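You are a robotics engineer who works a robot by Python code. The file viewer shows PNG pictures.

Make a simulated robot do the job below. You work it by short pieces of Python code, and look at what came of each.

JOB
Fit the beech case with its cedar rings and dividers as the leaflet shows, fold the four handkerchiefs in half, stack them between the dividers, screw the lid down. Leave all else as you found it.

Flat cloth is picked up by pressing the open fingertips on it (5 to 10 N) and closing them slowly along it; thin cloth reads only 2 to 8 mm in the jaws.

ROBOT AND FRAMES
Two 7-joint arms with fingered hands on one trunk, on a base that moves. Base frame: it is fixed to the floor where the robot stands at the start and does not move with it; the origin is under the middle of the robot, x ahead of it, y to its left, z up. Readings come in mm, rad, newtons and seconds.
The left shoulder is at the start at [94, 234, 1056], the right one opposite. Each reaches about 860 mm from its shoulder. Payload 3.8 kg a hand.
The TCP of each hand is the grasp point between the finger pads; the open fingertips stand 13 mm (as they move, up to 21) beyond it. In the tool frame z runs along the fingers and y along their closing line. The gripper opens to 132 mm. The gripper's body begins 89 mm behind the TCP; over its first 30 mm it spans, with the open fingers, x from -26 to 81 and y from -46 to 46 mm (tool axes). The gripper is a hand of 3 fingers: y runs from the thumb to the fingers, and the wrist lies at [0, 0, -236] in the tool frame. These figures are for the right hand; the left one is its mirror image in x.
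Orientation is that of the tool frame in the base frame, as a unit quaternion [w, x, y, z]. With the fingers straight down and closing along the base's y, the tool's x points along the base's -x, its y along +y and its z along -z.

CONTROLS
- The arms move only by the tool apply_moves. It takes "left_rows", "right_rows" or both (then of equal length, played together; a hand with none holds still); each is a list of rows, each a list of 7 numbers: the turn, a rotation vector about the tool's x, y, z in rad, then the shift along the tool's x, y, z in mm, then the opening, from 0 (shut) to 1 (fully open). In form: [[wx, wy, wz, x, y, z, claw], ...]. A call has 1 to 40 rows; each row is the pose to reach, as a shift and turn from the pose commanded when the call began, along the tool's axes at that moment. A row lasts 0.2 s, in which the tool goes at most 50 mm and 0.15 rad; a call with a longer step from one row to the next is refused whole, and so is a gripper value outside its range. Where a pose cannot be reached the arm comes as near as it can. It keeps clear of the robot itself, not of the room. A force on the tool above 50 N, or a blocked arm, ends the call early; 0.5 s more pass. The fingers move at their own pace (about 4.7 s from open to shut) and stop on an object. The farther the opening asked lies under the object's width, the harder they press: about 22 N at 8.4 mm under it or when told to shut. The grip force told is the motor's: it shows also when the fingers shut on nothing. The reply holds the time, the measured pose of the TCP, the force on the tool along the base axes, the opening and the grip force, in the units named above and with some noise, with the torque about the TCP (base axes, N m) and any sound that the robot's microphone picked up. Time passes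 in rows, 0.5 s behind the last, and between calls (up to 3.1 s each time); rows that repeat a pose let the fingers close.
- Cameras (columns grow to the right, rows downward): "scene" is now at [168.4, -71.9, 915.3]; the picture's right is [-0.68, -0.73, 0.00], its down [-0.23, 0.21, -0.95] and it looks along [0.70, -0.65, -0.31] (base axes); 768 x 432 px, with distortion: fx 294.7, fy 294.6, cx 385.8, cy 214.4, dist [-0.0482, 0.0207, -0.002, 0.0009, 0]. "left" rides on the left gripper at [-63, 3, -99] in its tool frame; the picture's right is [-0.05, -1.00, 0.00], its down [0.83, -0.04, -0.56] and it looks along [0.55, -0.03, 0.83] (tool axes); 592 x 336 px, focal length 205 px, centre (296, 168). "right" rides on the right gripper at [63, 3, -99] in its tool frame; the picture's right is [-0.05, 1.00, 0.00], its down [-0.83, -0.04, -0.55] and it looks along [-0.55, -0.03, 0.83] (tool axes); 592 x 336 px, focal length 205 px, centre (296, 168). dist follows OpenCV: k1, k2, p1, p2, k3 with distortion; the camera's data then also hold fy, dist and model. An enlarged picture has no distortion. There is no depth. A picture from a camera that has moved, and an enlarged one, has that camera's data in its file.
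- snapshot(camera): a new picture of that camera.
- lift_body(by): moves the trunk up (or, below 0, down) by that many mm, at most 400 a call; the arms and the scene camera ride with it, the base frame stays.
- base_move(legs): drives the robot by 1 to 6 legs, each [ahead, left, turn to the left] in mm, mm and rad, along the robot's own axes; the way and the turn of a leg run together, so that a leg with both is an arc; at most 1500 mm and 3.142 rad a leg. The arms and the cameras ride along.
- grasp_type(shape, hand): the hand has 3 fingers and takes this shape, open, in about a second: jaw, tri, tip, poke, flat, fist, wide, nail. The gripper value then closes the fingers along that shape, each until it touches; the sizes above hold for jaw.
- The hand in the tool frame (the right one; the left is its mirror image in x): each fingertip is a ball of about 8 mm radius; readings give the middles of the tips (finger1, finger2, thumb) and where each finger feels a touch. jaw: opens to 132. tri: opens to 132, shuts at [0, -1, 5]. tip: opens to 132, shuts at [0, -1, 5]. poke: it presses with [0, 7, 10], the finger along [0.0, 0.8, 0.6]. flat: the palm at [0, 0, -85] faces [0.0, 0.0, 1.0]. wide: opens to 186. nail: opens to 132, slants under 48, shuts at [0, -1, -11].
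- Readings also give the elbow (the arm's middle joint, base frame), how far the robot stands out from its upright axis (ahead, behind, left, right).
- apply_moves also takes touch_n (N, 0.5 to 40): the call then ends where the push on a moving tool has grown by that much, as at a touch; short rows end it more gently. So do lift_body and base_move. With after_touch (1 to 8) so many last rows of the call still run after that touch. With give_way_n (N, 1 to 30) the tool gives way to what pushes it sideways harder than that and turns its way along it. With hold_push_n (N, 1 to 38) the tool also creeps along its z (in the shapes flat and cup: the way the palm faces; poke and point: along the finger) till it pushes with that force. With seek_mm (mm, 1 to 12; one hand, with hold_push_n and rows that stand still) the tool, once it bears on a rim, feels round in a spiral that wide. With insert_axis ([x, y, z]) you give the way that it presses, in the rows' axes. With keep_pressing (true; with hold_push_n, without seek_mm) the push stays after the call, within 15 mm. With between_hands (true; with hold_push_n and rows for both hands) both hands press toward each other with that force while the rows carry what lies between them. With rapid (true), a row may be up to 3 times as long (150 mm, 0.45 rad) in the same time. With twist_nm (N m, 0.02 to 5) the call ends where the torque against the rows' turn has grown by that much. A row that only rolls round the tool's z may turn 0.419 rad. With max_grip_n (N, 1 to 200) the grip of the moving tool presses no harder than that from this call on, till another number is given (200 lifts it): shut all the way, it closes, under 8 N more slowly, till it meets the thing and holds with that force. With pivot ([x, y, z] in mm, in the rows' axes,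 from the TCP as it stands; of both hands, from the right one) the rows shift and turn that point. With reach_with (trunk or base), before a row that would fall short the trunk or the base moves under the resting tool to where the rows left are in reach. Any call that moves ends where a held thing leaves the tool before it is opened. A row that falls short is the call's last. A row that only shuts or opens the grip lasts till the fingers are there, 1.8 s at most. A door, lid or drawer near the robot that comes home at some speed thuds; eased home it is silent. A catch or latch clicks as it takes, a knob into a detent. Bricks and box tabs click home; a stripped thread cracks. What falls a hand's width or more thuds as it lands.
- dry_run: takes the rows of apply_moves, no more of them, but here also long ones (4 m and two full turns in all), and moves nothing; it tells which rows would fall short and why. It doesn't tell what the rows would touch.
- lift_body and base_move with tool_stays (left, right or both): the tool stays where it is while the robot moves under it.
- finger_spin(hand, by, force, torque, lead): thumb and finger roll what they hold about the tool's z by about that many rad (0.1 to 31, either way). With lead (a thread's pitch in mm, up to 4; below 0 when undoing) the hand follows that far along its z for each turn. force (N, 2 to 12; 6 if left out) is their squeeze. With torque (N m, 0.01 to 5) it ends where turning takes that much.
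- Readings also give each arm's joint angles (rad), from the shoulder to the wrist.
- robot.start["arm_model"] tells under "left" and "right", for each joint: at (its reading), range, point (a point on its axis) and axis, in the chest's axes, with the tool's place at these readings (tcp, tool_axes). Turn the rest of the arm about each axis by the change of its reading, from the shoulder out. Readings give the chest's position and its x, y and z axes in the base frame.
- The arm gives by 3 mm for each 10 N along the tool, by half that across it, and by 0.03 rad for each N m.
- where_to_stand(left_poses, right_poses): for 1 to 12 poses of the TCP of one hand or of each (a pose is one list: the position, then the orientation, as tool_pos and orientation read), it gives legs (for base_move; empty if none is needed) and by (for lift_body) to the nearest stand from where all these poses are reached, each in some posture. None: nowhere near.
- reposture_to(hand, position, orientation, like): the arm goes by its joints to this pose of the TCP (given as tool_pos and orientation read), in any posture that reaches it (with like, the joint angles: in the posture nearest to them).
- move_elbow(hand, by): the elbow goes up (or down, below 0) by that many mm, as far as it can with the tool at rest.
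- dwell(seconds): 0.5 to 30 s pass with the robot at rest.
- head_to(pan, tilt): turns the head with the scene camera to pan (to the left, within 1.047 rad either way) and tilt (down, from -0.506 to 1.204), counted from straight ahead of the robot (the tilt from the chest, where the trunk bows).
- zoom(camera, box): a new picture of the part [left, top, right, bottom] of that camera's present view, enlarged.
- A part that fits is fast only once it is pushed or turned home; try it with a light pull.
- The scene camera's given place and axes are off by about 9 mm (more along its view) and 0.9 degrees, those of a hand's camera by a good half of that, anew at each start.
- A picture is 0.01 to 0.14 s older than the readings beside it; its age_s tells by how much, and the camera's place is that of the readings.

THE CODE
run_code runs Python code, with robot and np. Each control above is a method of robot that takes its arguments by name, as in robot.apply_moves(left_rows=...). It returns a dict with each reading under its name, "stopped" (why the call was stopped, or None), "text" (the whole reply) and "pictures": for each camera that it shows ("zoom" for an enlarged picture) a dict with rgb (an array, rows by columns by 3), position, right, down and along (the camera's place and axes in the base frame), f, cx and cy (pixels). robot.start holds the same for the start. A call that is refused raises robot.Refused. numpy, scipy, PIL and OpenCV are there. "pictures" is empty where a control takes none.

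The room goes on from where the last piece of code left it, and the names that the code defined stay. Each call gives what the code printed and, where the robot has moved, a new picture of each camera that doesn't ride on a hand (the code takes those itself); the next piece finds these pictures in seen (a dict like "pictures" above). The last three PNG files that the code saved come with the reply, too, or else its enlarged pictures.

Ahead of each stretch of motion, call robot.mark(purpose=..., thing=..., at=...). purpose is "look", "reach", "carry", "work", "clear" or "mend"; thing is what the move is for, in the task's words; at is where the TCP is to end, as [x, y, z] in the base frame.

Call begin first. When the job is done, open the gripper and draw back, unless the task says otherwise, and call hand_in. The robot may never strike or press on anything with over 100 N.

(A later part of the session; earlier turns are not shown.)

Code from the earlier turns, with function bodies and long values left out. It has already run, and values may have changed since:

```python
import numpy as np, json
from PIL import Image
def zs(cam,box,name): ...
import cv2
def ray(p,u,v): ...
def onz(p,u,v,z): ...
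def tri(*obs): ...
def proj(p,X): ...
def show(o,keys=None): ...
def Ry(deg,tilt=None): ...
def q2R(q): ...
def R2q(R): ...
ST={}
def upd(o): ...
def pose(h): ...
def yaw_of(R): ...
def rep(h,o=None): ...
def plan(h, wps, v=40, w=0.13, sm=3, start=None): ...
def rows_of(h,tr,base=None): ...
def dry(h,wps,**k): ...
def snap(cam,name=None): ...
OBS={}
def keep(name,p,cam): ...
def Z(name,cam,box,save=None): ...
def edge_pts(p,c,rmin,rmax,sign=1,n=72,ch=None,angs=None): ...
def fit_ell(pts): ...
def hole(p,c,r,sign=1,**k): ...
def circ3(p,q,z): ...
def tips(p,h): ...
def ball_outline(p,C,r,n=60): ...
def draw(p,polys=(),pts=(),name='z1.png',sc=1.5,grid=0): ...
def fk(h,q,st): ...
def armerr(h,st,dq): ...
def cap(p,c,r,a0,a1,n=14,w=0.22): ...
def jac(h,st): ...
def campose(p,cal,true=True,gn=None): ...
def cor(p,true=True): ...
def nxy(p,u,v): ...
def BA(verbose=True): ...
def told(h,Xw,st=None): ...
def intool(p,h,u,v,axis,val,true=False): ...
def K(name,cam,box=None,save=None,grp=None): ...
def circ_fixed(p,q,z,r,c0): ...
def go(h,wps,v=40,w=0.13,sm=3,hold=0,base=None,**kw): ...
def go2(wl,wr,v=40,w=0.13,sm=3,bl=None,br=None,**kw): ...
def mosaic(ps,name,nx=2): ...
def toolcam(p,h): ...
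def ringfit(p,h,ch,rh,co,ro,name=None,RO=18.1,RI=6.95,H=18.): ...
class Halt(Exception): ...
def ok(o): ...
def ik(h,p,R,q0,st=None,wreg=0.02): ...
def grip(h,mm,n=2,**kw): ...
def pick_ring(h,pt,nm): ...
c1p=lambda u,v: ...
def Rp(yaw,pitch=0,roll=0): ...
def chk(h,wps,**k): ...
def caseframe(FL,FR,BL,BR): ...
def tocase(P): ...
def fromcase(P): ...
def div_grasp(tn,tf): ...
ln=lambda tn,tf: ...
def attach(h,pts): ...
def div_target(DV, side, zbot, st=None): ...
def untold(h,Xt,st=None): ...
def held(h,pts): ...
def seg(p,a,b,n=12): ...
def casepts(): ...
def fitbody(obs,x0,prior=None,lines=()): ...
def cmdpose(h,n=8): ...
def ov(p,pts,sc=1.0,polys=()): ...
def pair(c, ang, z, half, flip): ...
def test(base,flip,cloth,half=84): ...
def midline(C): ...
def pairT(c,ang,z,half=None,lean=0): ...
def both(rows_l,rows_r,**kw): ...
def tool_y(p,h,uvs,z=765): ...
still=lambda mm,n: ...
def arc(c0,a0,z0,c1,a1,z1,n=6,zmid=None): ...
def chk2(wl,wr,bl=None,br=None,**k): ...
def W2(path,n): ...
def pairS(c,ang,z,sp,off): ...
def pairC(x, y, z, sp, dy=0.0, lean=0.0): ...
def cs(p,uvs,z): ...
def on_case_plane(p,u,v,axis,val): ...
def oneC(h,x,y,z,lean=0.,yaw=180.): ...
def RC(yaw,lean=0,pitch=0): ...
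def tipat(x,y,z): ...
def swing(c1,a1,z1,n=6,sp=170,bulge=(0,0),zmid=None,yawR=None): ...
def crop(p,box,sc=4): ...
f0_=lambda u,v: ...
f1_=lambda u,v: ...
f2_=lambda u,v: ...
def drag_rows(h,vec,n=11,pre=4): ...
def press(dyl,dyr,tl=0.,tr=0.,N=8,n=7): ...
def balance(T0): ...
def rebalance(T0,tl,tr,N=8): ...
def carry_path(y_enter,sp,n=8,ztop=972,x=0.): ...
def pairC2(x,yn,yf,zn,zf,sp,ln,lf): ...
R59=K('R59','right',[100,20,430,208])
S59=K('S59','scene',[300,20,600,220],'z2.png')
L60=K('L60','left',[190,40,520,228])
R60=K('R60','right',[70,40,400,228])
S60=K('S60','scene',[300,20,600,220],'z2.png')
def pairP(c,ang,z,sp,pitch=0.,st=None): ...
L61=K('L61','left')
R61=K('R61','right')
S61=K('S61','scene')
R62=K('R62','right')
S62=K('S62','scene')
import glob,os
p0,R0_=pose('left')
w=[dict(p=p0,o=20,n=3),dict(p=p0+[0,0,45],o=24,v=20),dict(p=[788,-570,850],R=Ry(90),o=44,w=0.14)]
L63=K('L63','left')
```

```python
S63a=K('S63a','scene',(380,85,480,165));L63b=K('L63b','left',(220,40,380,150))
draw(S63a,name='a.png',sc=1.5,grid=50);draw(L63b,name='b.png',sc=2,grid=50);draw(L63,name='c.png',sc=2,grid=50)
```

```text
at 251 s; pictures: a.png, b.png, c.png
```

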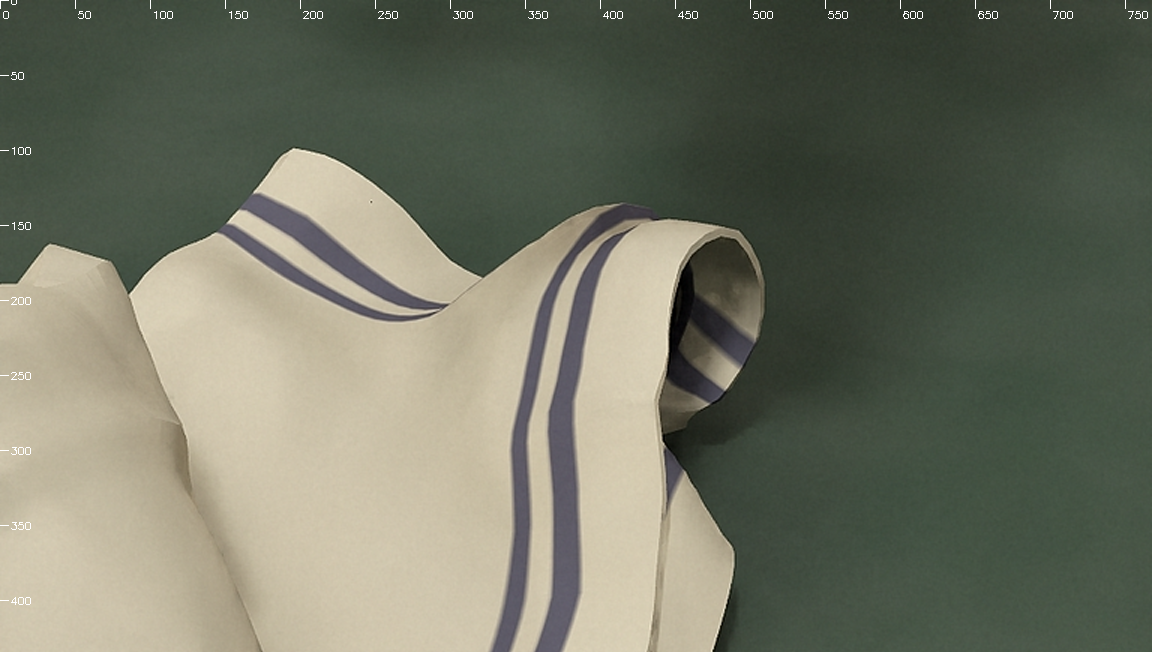

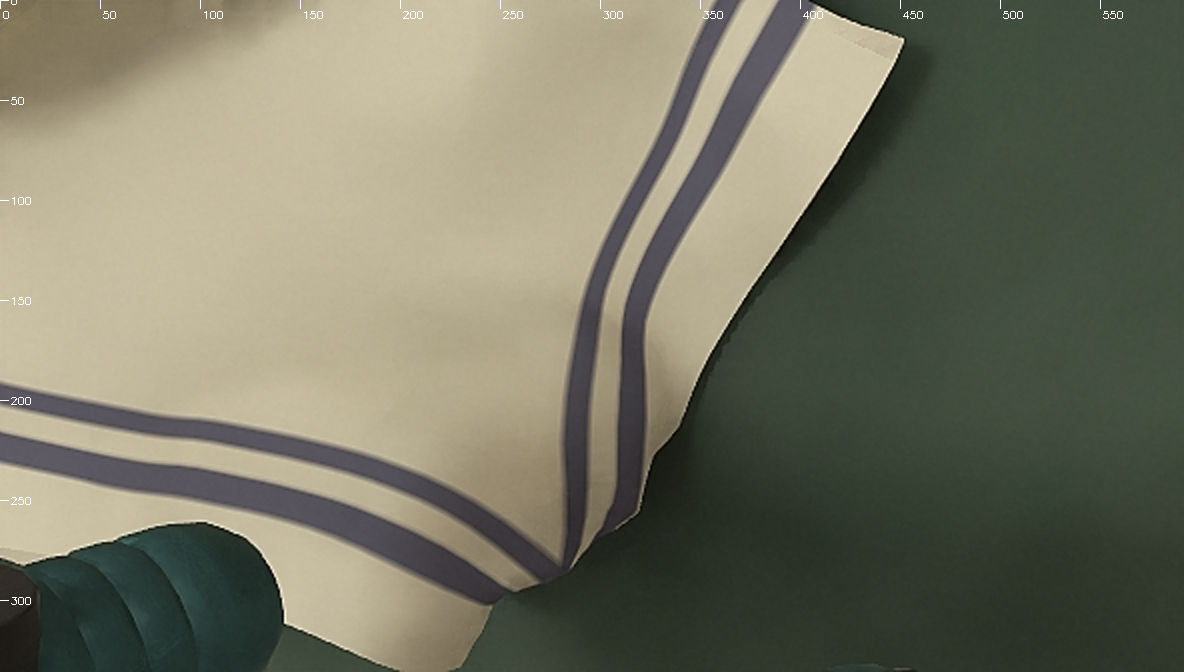

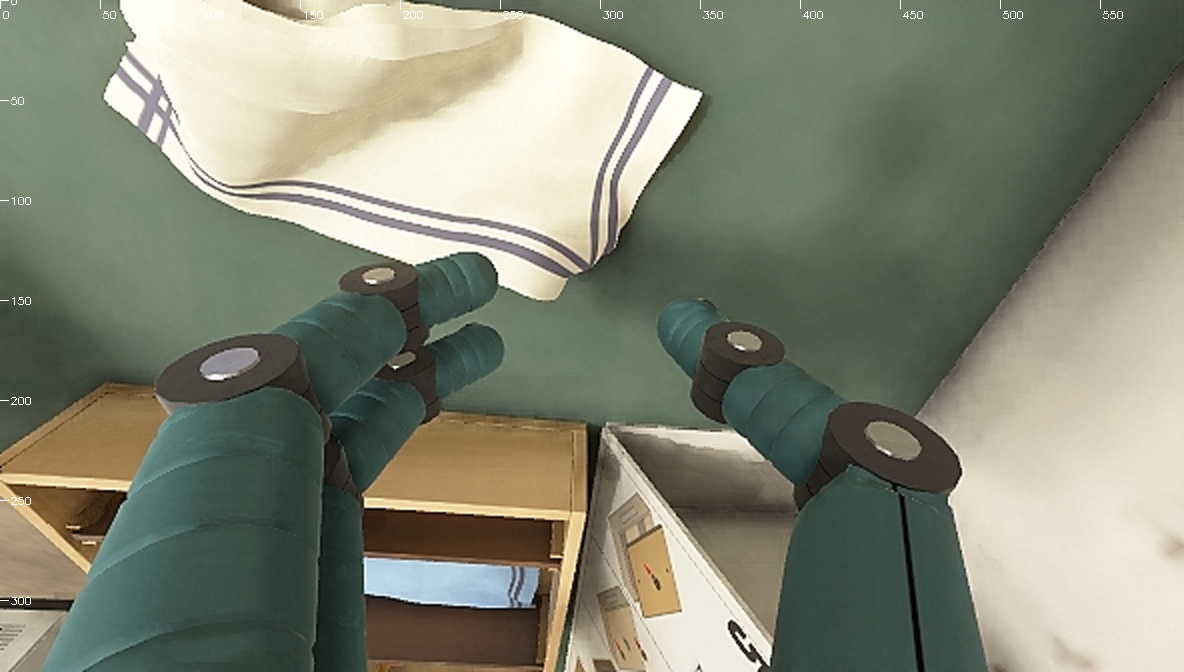

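```python
np.set_printoptions(precision=1,suppress=True)
a,b,c=cor(S63a),cor(L63b),cor(L63)
print('stripe cross',tri((a,425,138),(b,275,286)))
print('hem crest',tri((a,488,153),(c,272,149)))
print('crease tip',tri((a,195,99),(b,451,19)))
print('bottom hem knee',onz(a,489,368,763), 'goes under',onz(a,443,296,763), 'corner under',onz(a,457,283,763))
for uv in [(320,255),(339,213),(370,155),(232,332),(245,302),(282,284)]:
    print(uv,[onz(b,*uv,z) for z in (765,775,785,795)])
print(told('left',[788,-570,780]))
```

```text
stripe cross (array([ 788.7, -581.3,  790.5]), [0.2, 0.2])
hem crest (array([ 772.1, -594. ,  796.4]), [0.8, 0.8])
crease tip (array([ 827.6, -521.5,  774.9]), [1.8, 1.8])
bottom hem knee [ 745.  -601.6  763. ] goes under [ 770.7 -590.1  763. ] corner under [ 776.7 -592.8  763. ]
(320, 255) [array([ 802. , -582.4,  765. ]), array([ 801.2, -578.5,  775. ]), array([ 800.4, -574.5,  785. ]), array([ 799.6, -570.5,  795. ])]
(339, 213) [array([ 806.5, -569.5,  765. ]), array([ 805.4, -566.2,  775. ]), array([ 804.4, -563. ,  785. ]), array([ 803.4, -559.7,  795. ])]
(370, 155) [array([ 813.5, -553. ,  765. ]), array([ 812. , -550.7,  775. ]), array([ 810.6, -548.4,  785. ]), array([ 809.2, -546. ,  795. ])]
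(232, 332) [array([ 775.5, -609.9,  765. ]), array([ 776.2, -604.4,  775. ]), array([ 776.9, -598.8,  785. ]), array([ 777.6, -593.3,  795. ])]
(245, 302) [array([ 779.6, -599. ,  765. ]), array([ 780.1, -594.1,  775. ]), array([ 780.6, -589.2,  785. ]), array([ 781.1, -584.3,  795. ])]
(282, 284) [array([ 791. , -592.4,  765. ]), array([ 790.8, -587.8,  775. ]), array([ 790.7, -583.3,  785. ]), array([ 790.5, -578.7,  795. ])]
[ 790.  -566.3  780.1]
at 251 s; pictures: none, as the robot has not moved
```

```python
pB=told('left',[786,-582,781.5]);print(pB)
robot.mark(purpose='mend',thing='white handkerchief: pinch its top far corner',at=[float(x) for x in pB])
w=[dict(p=pB+[0,0,38],R=Ry(38),o=44,w=0.14),dict(p=pB,v=14)]
chk('left',w)
ok(go('left',w))
L64=K('L64','left',(180,60,420,300))
ok(grip('left',0,3,max_grip_n=25))
L65=K('L65','left',(180,60,420,300));S65=K('S65','scene',(350,60,510,200))
mosaic([L64,L65],'a.png');Image.fromarray(S65['rgb']).save('b.png')
```

```text
[ 788.  -578.3  781.6]
left t 254.3 p [ 787.5 -578.5  782.2] yaw 37.8 z [0.001, -0.002, -1.0] open 44.1 grip 0.0 F [0.1, 0.0, -0.1] T [-0.03, 0.04, 0.01] stop None
left t 257.3 p [ 787.6 -578.4  782.5] yaw 37.8 z [0.001, -0.002, -1.0] open 0.0 grip 21.6 F [0.0, 0.0, -0.1] T [-0.04, 0.02, 0.01] stop None
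    {'left_mean force': [0.07, 0.08, -0.02], 'right_mean force': [-0.08, -0.11, -0.21]}
at 257 s; pictures: scene, a.png, b.png
```

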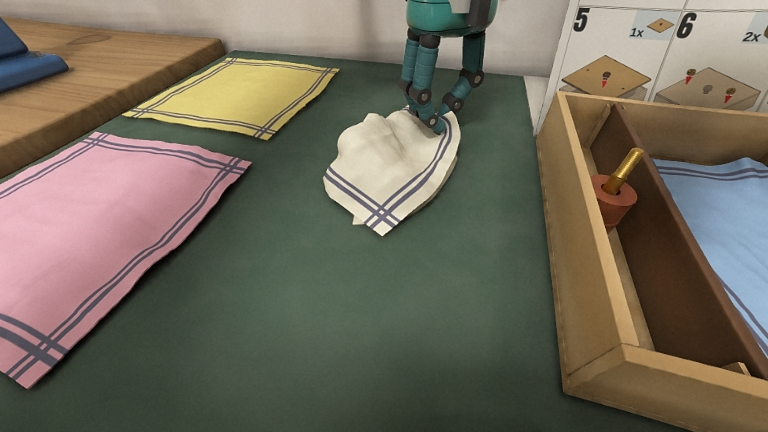

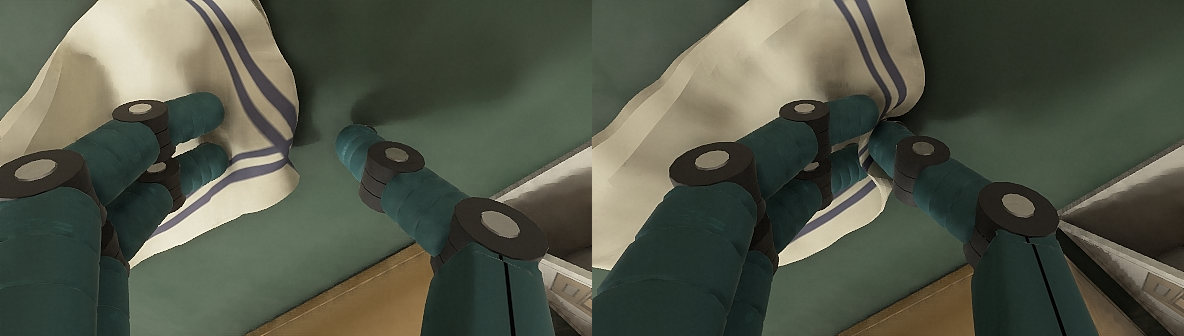

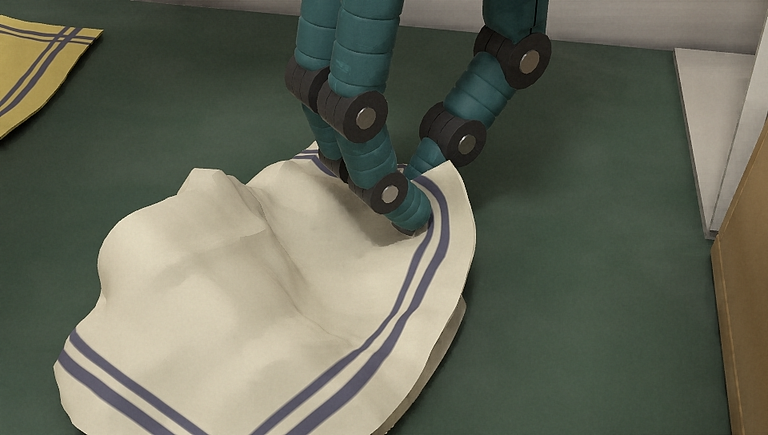

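```python
robot.mark(purpose='mend',thing='white handkerchief: peel the top layer open',at=[775,-520,875])
p0,R0_=pose('left')
w=[dict(p=p0+[0,8,35],v=15),dict(p=[775,-520,875],R=Ry(60),v=22)]
chk('left',w)
ok(go('left',w))
L66=K('L66','left');S66=K('S66','scene',(280,20,500,260),save='b.png');R66=K('R66','right')
mosaic([L66,R66],'a.png')
```

```text
left t 259.4 p [ 775.  -519.9  874.8] yaw 60.3 z [-0.005, 0.004, -1.0] open 0.0 grip 21.6 F [0.2, 0.0, -0.5] T [-0.04, 0.04, -0.01] stop None
at 260 s; pictures: scene, b.png, a.png
```

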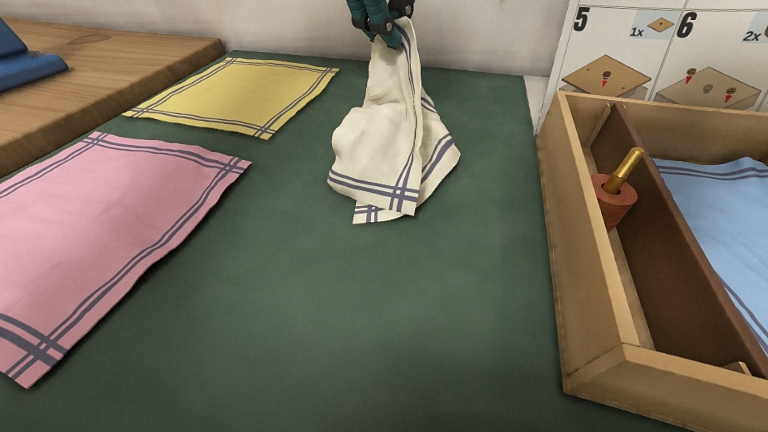

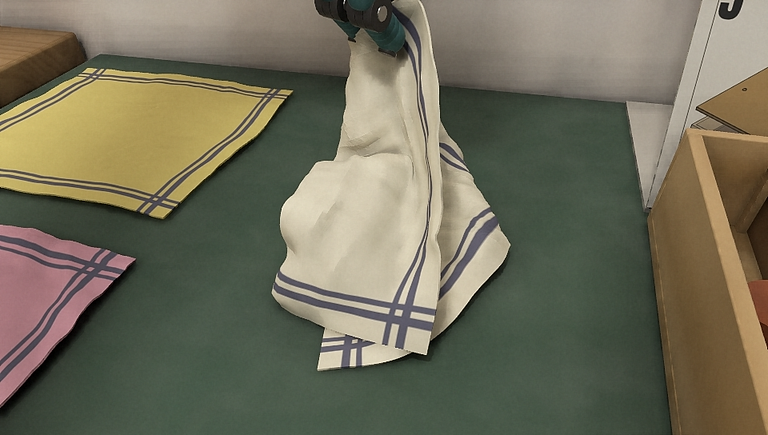

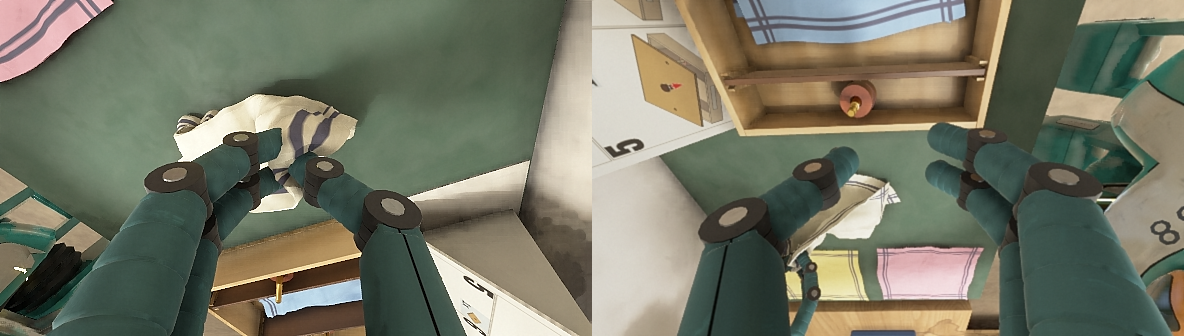

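```python
S66a=K('S66a','scene',(320,90,480,240));R66a=K('R66a','right',(190,150,330,280))
draw(S66a,name='a.png',sc=1.5,grid=50);draw(R66a,name='b.png',sc=2,grid=50)
```

```text
at 260 s; pictures: a.png, b.png
```

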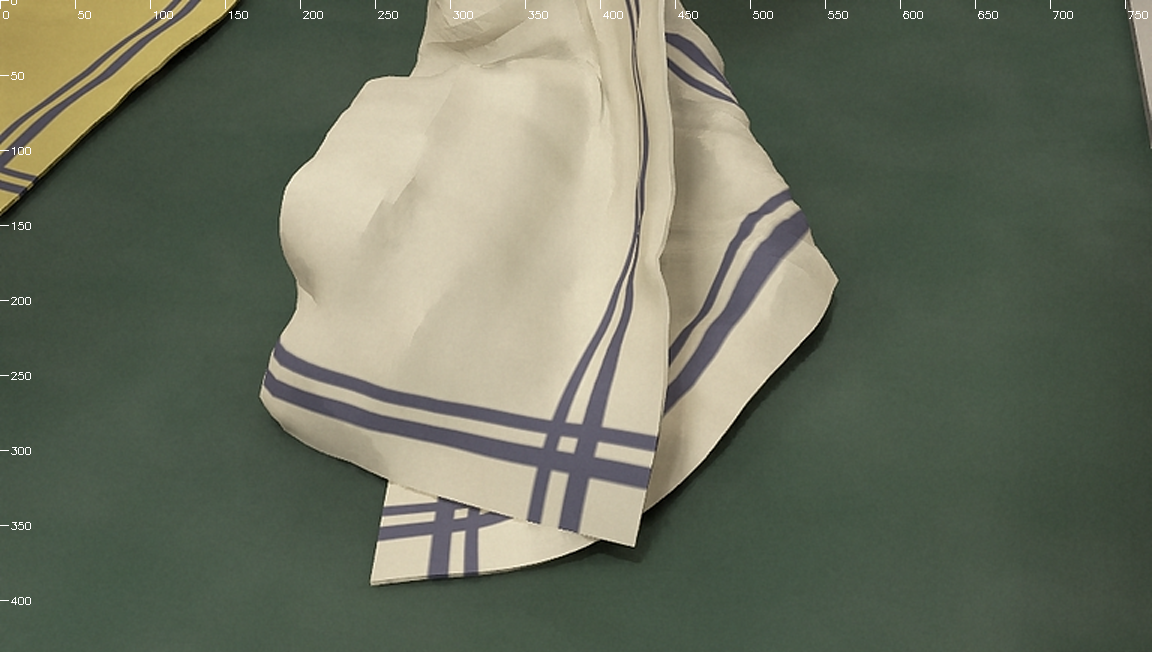

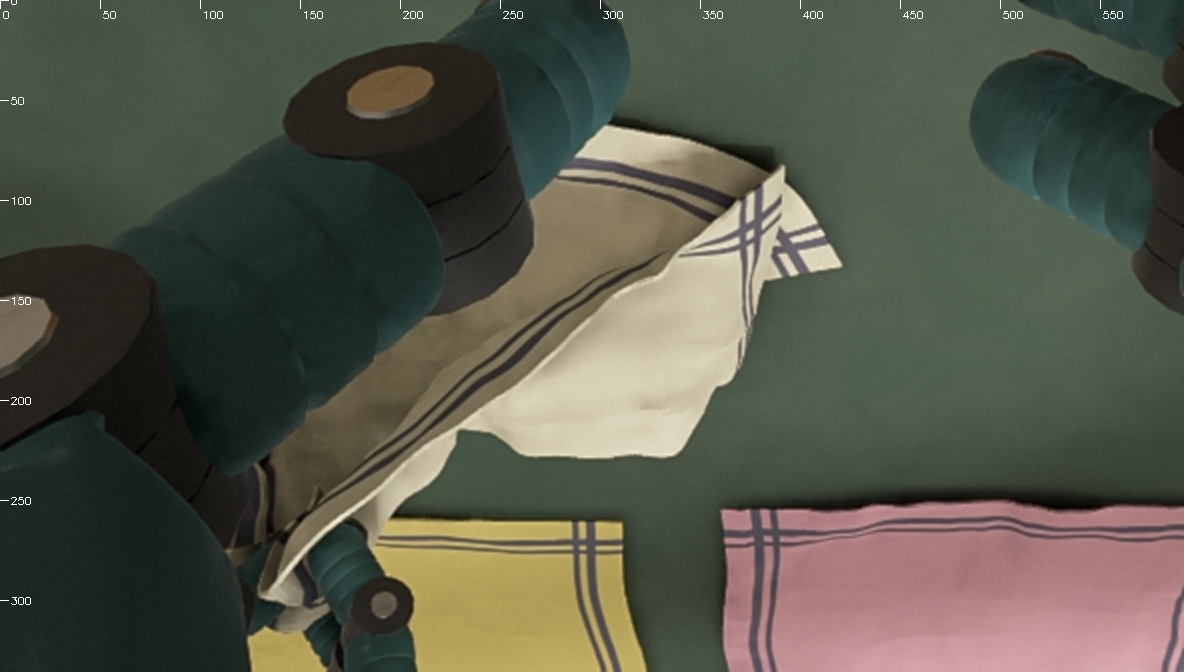

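```python
a,r_=cor(S66a),cor(R66a)
print('A',tri((a,423,364),(r_,391,82)))
print('D',tri((a,247,389),(r_,421,132)))
print('A outer stripe on hem',tri((a,432,318),(r_,380,93)))
print('A outer cross',tri((a,390,311),(r_,377,108)))
print('A inner cross',tri((a,371,287),(r_,372,118)))
# hem curve by epipolar matching
def match(pa,uva,pb,poly):
    poly=np.array(poly,float);pts=np.vstack([np.linspace(poly[i],poly[i+1],30) for i in range(len(poly)-1)])
    res=[tri((pa,*uva),(pb,*q)) for q in pts];e=[np.linalg.norm(np.cross(x[0]-ray(pa,*uva)[0],ray(pa,*uva)[1])) for x in res];i=int(np.argmin(e));return res[i][0],round(e[i],2)
hem=[(391,82),(370,101),(340,126),(328,138),(308,147),(262,188),(229,212),(180,255),(150,278),(135,298)]
for uv in [(436,292),(444,260),(445,215),(440,175),(447,130),(447,70),(444,10)]:
    print(uv,match(a,uv,r_,hem))
```

```text
A (array([ 634.3, -575.2,  767.3]), [0.9, 0.9])
D (array([ 619.5, -522.8,  760.2]), [1.0, 1.0])
A outer stripe on hem (array([ 641.1, -576.4,  779.9]), [1.5, 1.5])
A outer cross (array([ 644.8, -562.8,  777.4]), [1.0, 1.0])
A inner cross (array([ 649.3, -556.6,  781. ]), [2.1, 2.1])
(436, 292) (array([ 648.6, -575.3,  785.6]), np.float64(0.18))
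(444, 260) (array([ 653.8, -576.5,  793.9]), np.float64(0.0))
(445, 215) (array([ 663.4, -574.9,  803.2]), np.float64(0.03))
(440, 175) (array([ 672.8, -571.6,  810.6]), np.float64(0.05))
(447, 130) (array([ 684.7, -571.5,  818.9]), np.float64(0.18))
(447, 70) (array([ 697.1, -569. ,  831.7]), np.float64(0.13))
(444, 10) (array([ 710.7, -565.5,  843.5]), np.float64(0.06))
at 260 s; pictures: none, as the robot has not moved
```

```python
robot.mark(purpose='mend',thing='white handkerchief: let it hang open from one corner',at=[690,-510,1085])
w=[dict(p=[745,-515,950],v=25),dict(p=[690,-510,1085],R=Ry(90),v=28)]
chk('left',w)
ok(go('left',w))
upd(robot.head_to(pan=0.25,tilt=0.35))
S67=K('S67','scene');R67=K('R67','right');L67=K('L67','left')
print(S67['position'])
Image.fromarray(cv2.resize(S67['rgb'],None,fx=2,fy=2,interpolation=cv2.INTER_CUBIC)).save('a.png');mosaic([L67,R67],'b.png')
```

```text
left t 262.4 p [ 688.7 -509.  1084.6] yaw 89.7 z [0.004, -0.001, -1.0] open 0.0 grip 22.1 F [0.2, 0.0, -0.4] T [-0.03, 0.04, -0.01] stop None
[ 470.8 -575.9 1004.7]
at 264 s; pictures: scene, a.png, b.png
```

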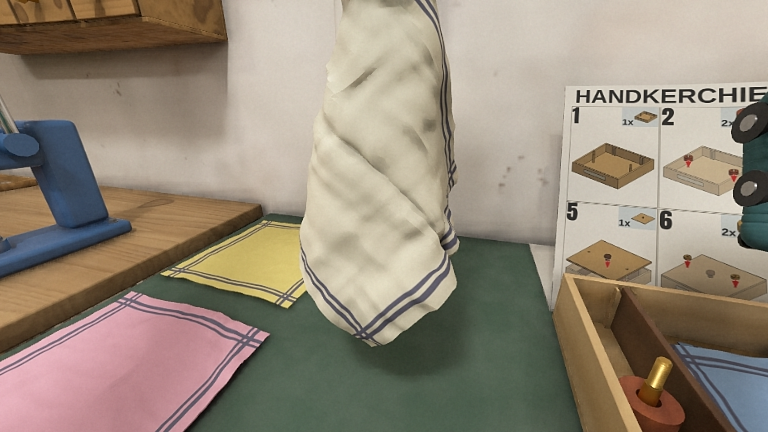

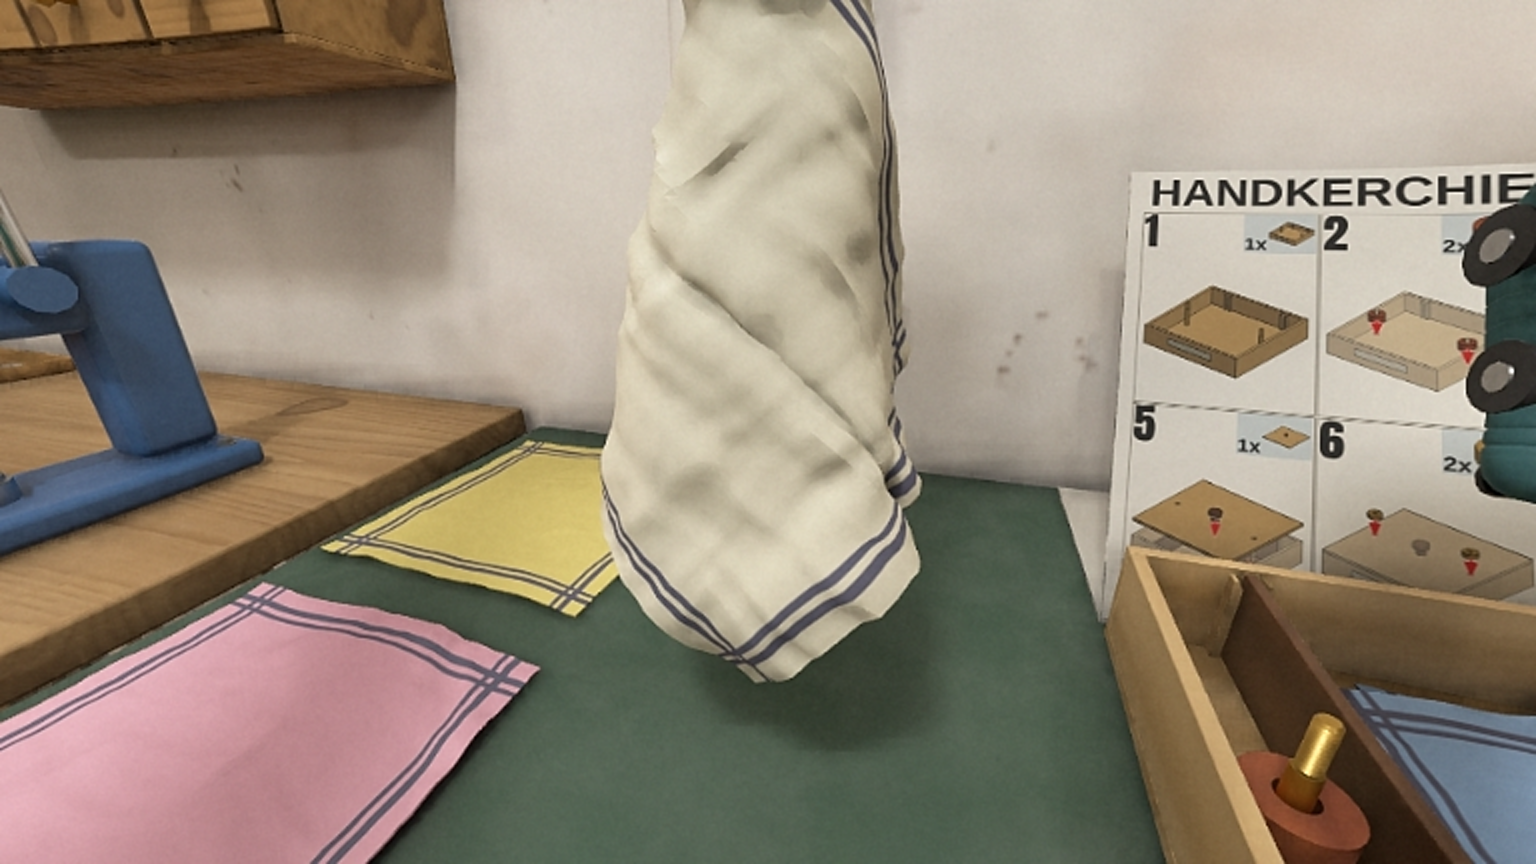

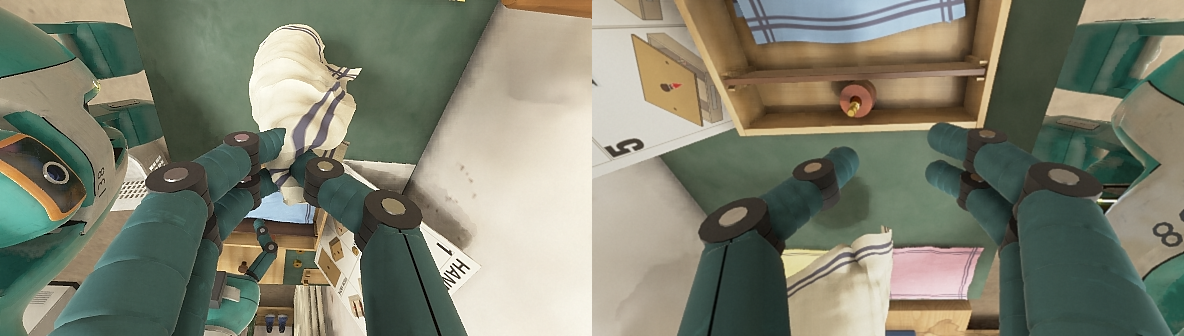

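```python
S67a=K('S67a','scene',(380,60,520,300));R67a=K('R67a','right',(150,200,330,336));L67a=K('L67a','left',(220,10,400,220))
draw(S67a,name='a.png',sc=1.5,grid=50);draw(R67a,name='b.png',sc=2,grid=50);draw(L67a,name='c.png',sc=2,grid=50)
```

```text
at 266 s; pictures: a.png, b.png, c.png
```

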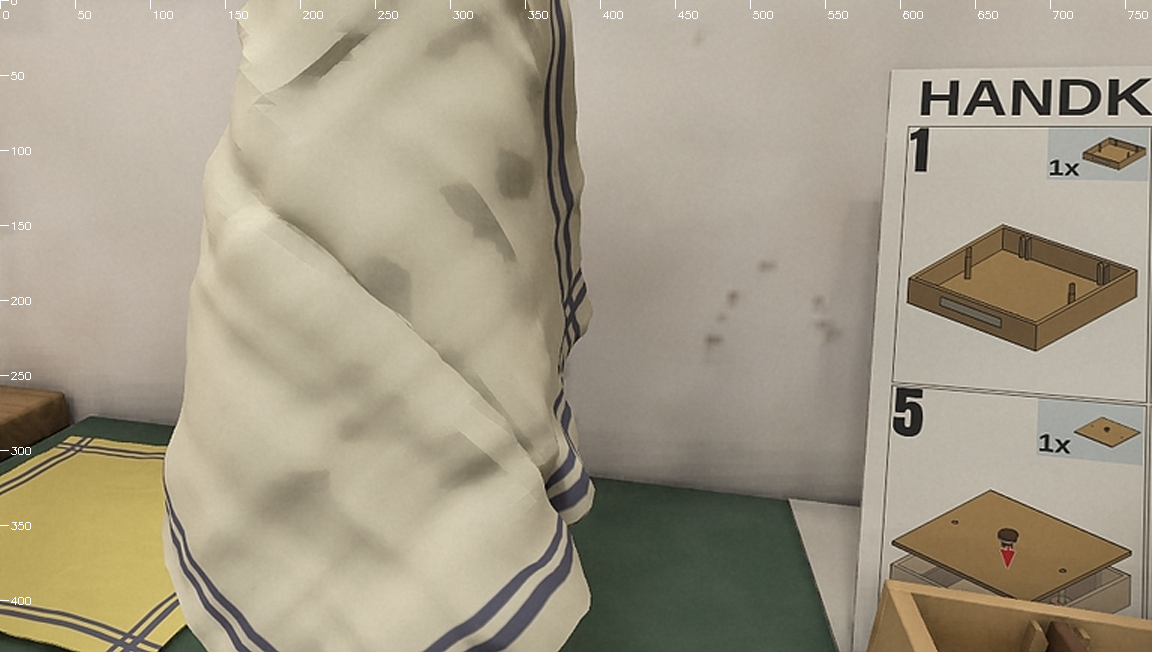

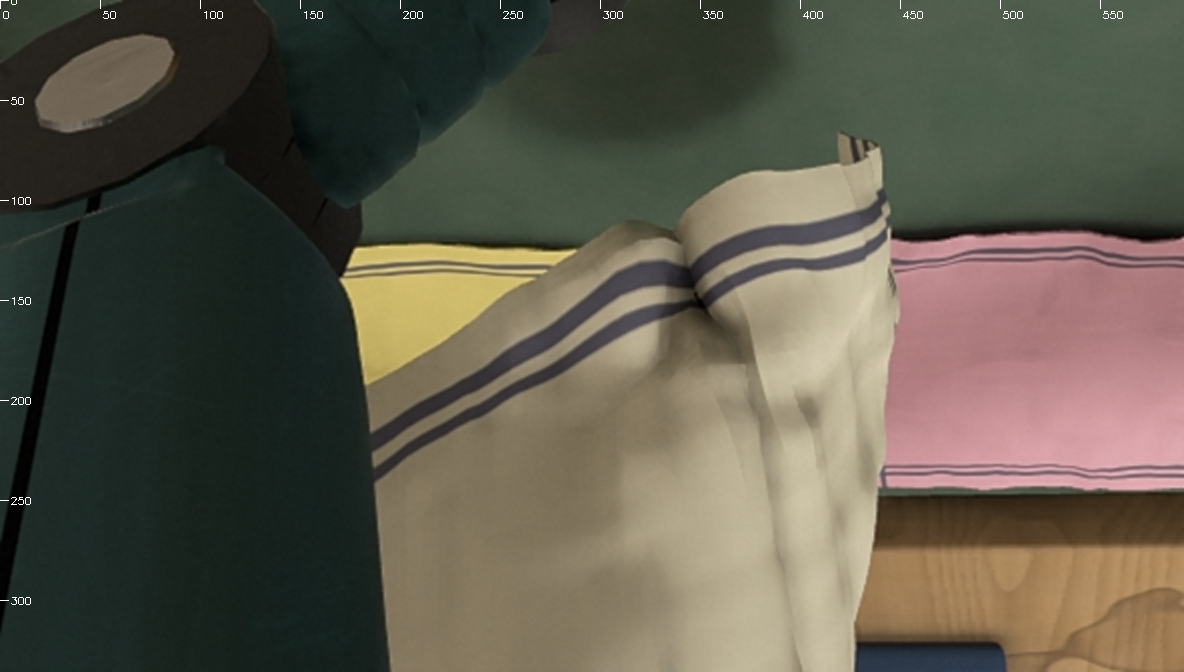

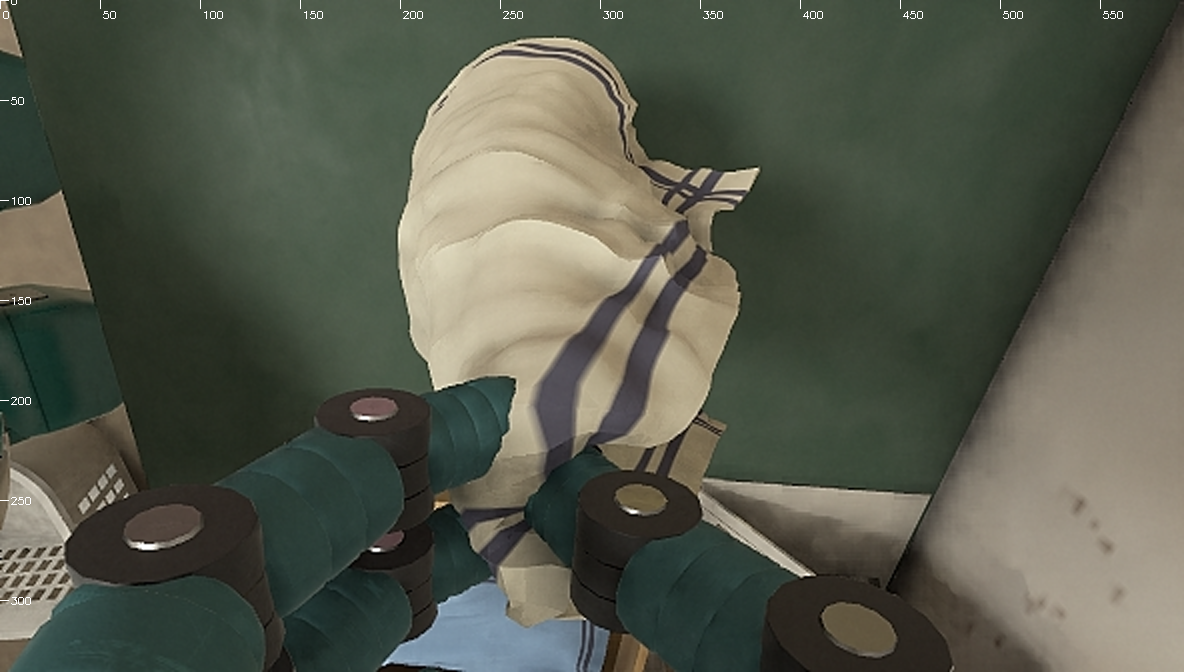

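```python
S67b=K('S67b','scene',(425,130,485,230));L67b=K('L67b','left',(310,120,380,180))
draw(S67b,name='a.png',sc=1.5,grid=50);draw(L67b,name='b.png',sc=2,grid=50)
a,l_=cor(S67a),cor(L67a)
for uv in [(394,205),(392,220),(380,235)]:
    print(tri((a,*uv),(l_,363,212)))
print(l_['position'],a['position'])
```

```text
(array([ 769.7, -572.7,  935.1]), [2.2, 2.2])
(array([ 771.8, -574.3,  927. ]), [0.0, 0.0])
(array([ 772.5, -572.4,  920. ]), [4.8, 4.8])
[ 688.6 -450.1 1178.6] [ 470.3 -577.1 1004. ]
at 266 s; pictures: a.png, b.png
```

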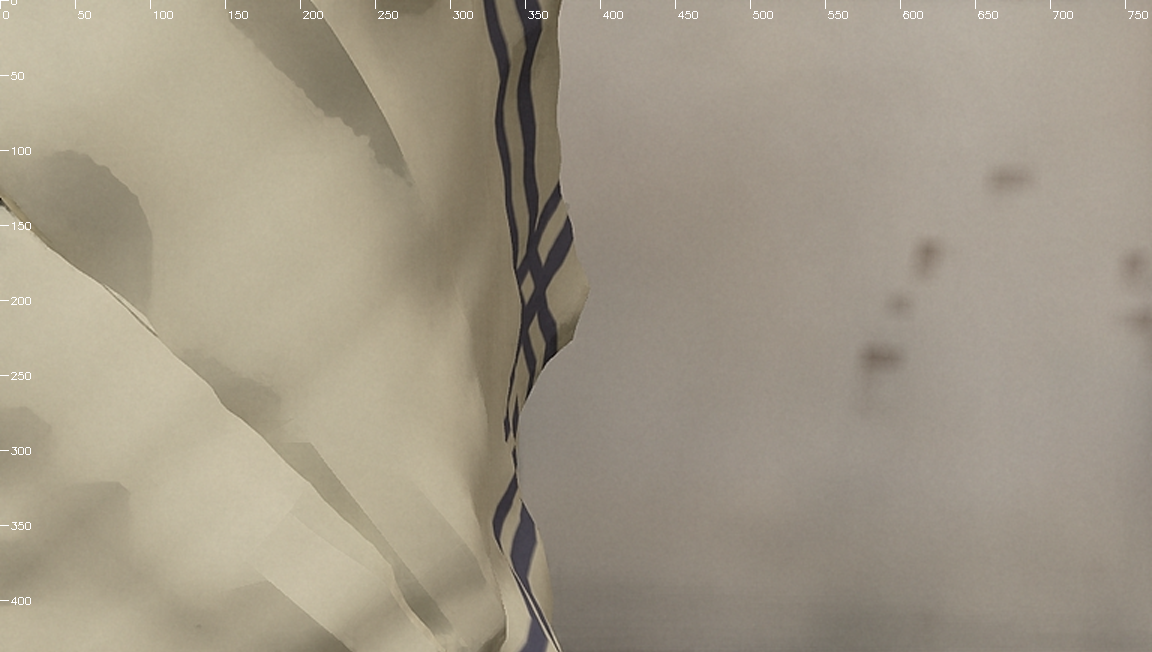

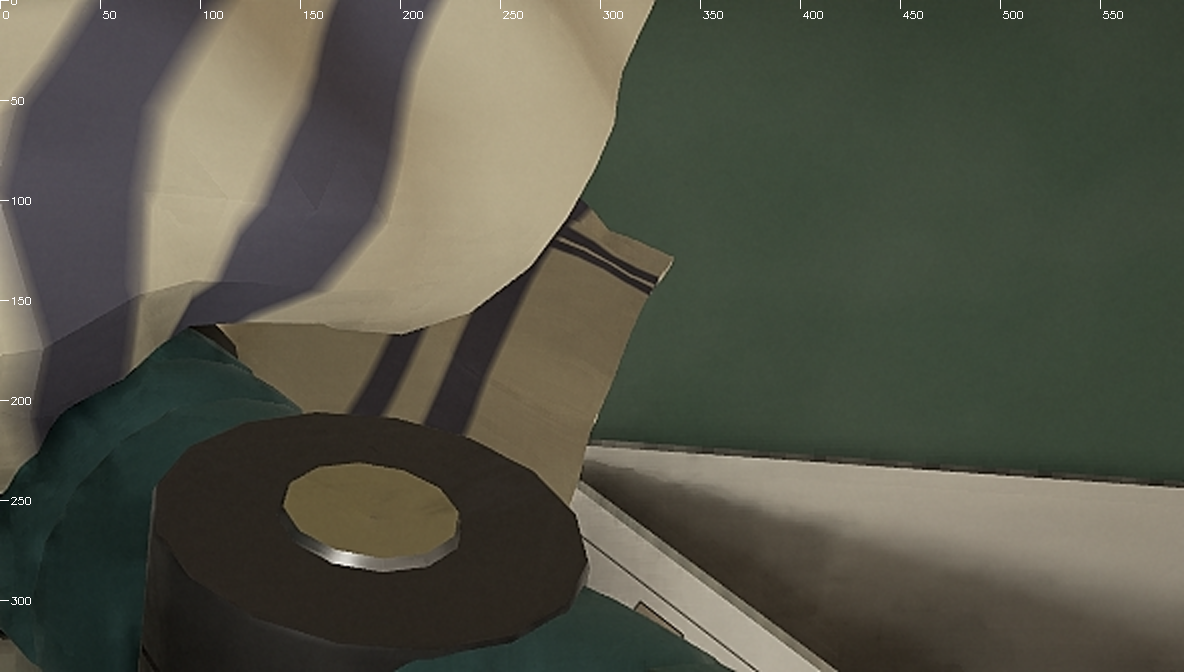

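```python
print(tri((cor(S67),377,346),(cor(R67a),422,66)))
print(np.round(ST['right_joints'],2) if 'right_joints' in ST else [k for k in ST])
wl=[dict(p=[730,-490,1080],R=Ry(0),w=0.12)]
wr=[dict(p=[668,-680,965],R=Rp(90,62),o=44,w=0.12)]
chk2(wl,wr)
tr=plan('right',wr+[dict(p=[668,-560,925])])
o=robot.dry_run(right_rows=rows_of('right',tr,None));print(o['text'])
```

```text
(array([ 648.6, -524. ,  816.1]), [0.9, 0.9])
['stopped', 'text', 't', 'left_tool_pos', 'left_orientation', 'left_wrist_force', 'left_wrist_torque', 'left_opening', 'left_gripper_force', 'left_shape', 'left_fingertips', 'left_joint angles', 'left_elbow', 'right_tool_pos', 'right_orientation', 'right_wrist_force', 'right_wrist_torque', 'right_opening', 'right_gripper_force', 'right_shape', 'right_fingertips', 'right_joint angles', 'right_elbow', 'trunk travel left (down, up)', 'robot x, y, heading', 'stands out', 'chest position', 'chest axes', 'head pan, tilt', "left joints allow a turn about the tool's z of", "right joints allow a turn about the tool's z of", 'left_touch', 'left_mean force', 'right_mean force', 'right_touch', 'left hand out of reach, approached as far as the arm can', 'stopped in row 14 (left hand)', 'stopped in row 14 (right hand)', 'stopped in row 16 (right hand)', 'stopped in row 6 (right hand)', 'stopped in row 9 (left hand)', 'stopped in row 25 (right hand)']
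every row is in reach
right fingertips at the last pose, as now bent (base frame): [[642.0, -561.0, 911.0], [642.0, -550.0, 933.0], [696.0, -557.0, 923.0]]
at 266 s; pictures: scene
```

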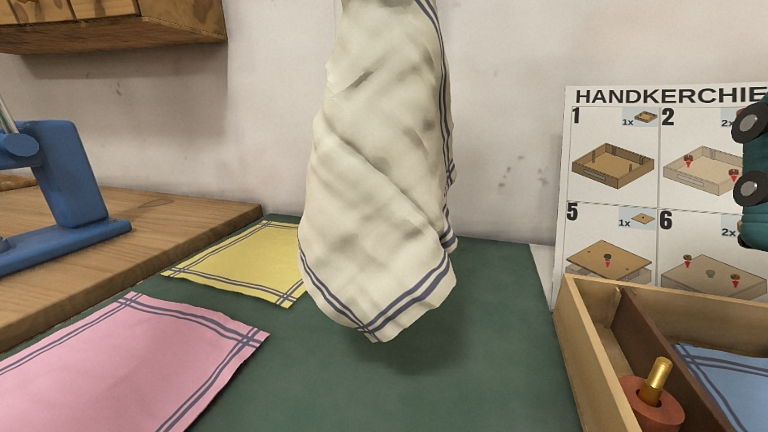

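```python
robot.mark(purpose='mend',thing='white handkerchief: take its free corner with the right hand',at=[668,-680,965])
ok(go2(wl,wr))
S68=K('S68','scene');R68=K('R68','right');L68=K('L68','left')
draw(S68,name='a.png',sc=2,grid=50);draw(R68,name='b.png',sc=2,grid=50);draw(L68,name='c.png',sc=2,grid=50)
```

```text
left t 269.6 p [ 730.3 -489.8 1079.8] yaw 0.3 z [0.002, 0.0, -1.0] open 0.0 grip 21.5 F [0.1, -0.1, -0.2] T [-0.03, 0.02, 0.03] stop None
right t 269.6 p [ 668.8 -679.7  964.8] yaw 89.9 z [0.001, 0.879, -0.476] open 41.6 grip 0.1 F [-0.2, -0.2, -0.4] T [0.09, -0.03, -0.02] stop None
at 270 s; pictures: scene, a.png, b.png, c.png
```

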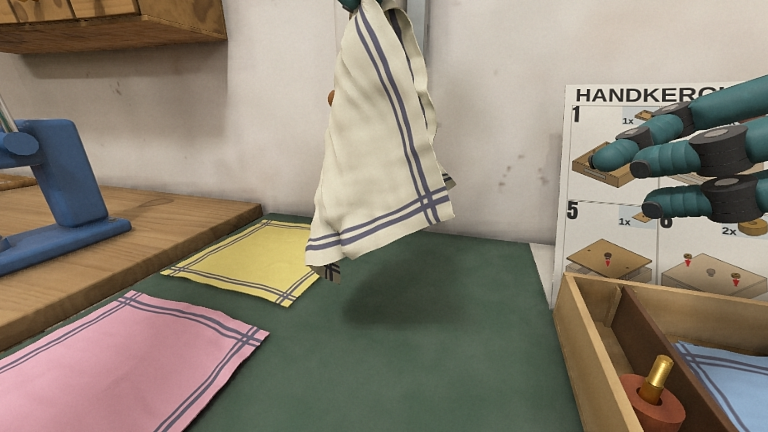

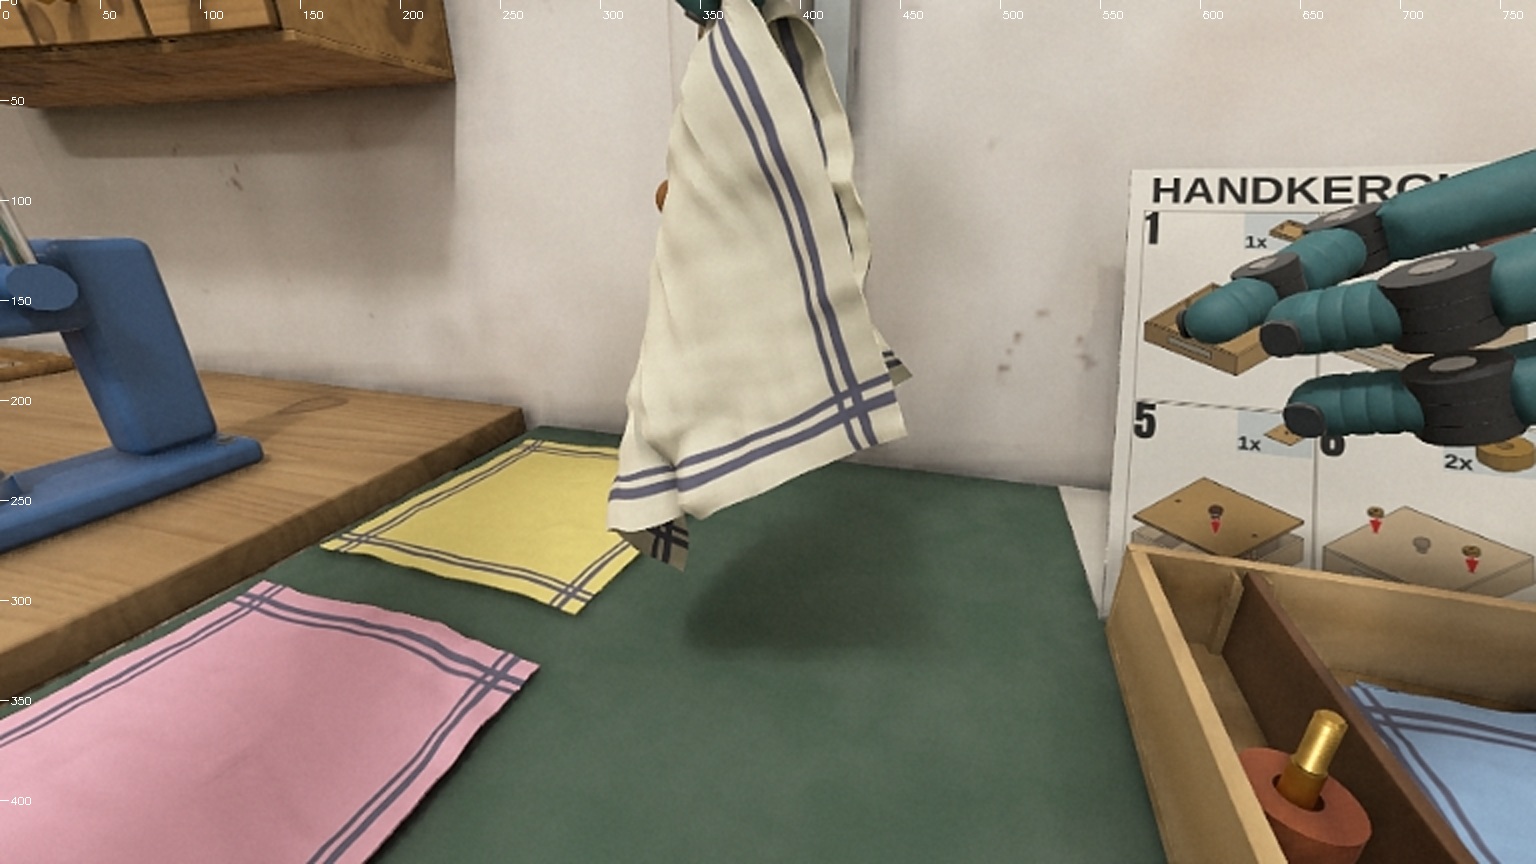

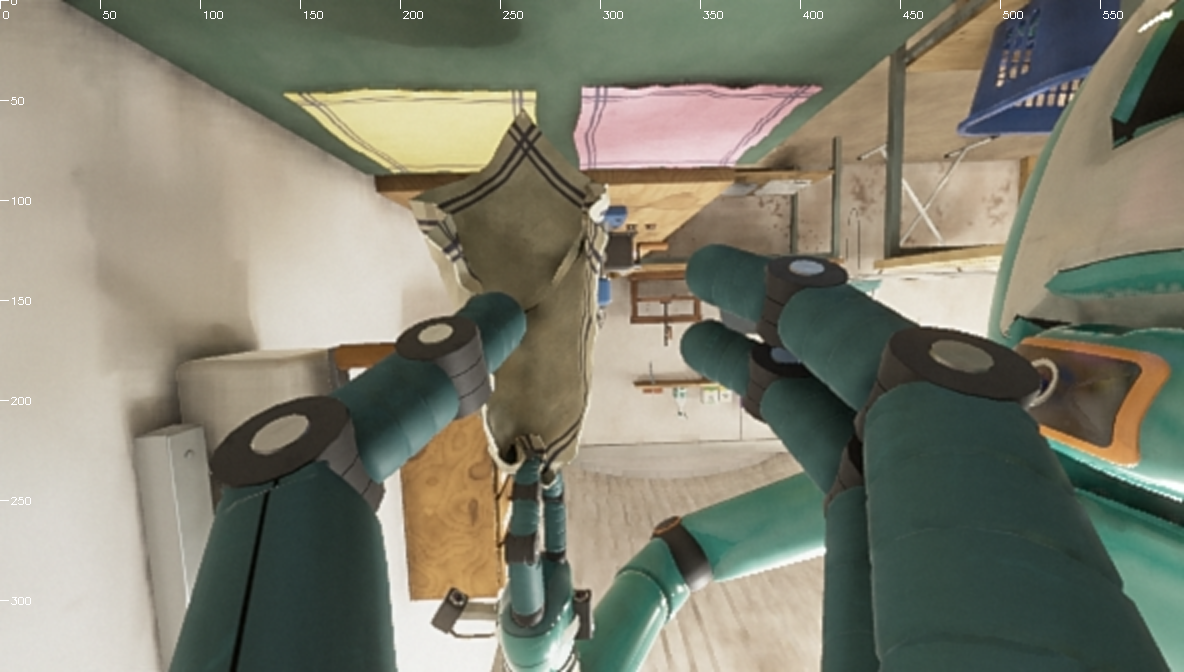

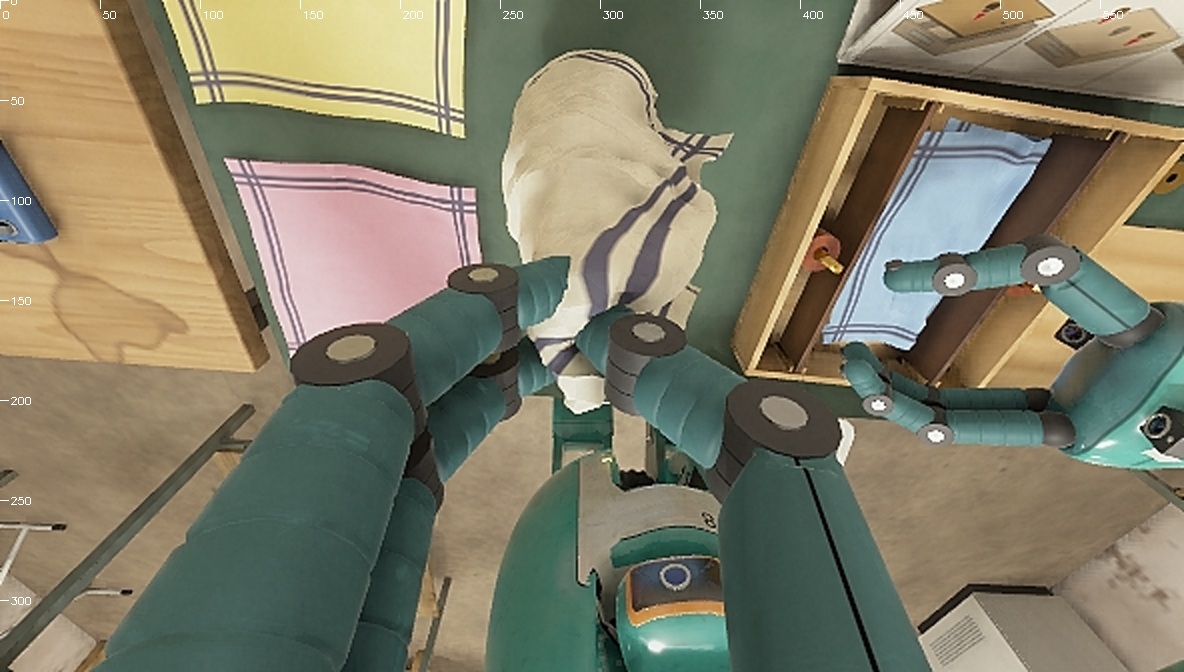

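```python
S68a=K('S68a','scene',(390,160,480,240));R68a=K('R68a','right',(260,75,330,165));L68a=K('L68a','left',(310,120,380,180))
draw(S68a,name='a.png',sc=1.5,grid=50);draw(R68a,name='b.png',sc=2,grid=50);draw(L68a,name='c.png',sc=2,grid=50)
```

```text
at 271 s; pictures: a.png, b.png, c.png
```

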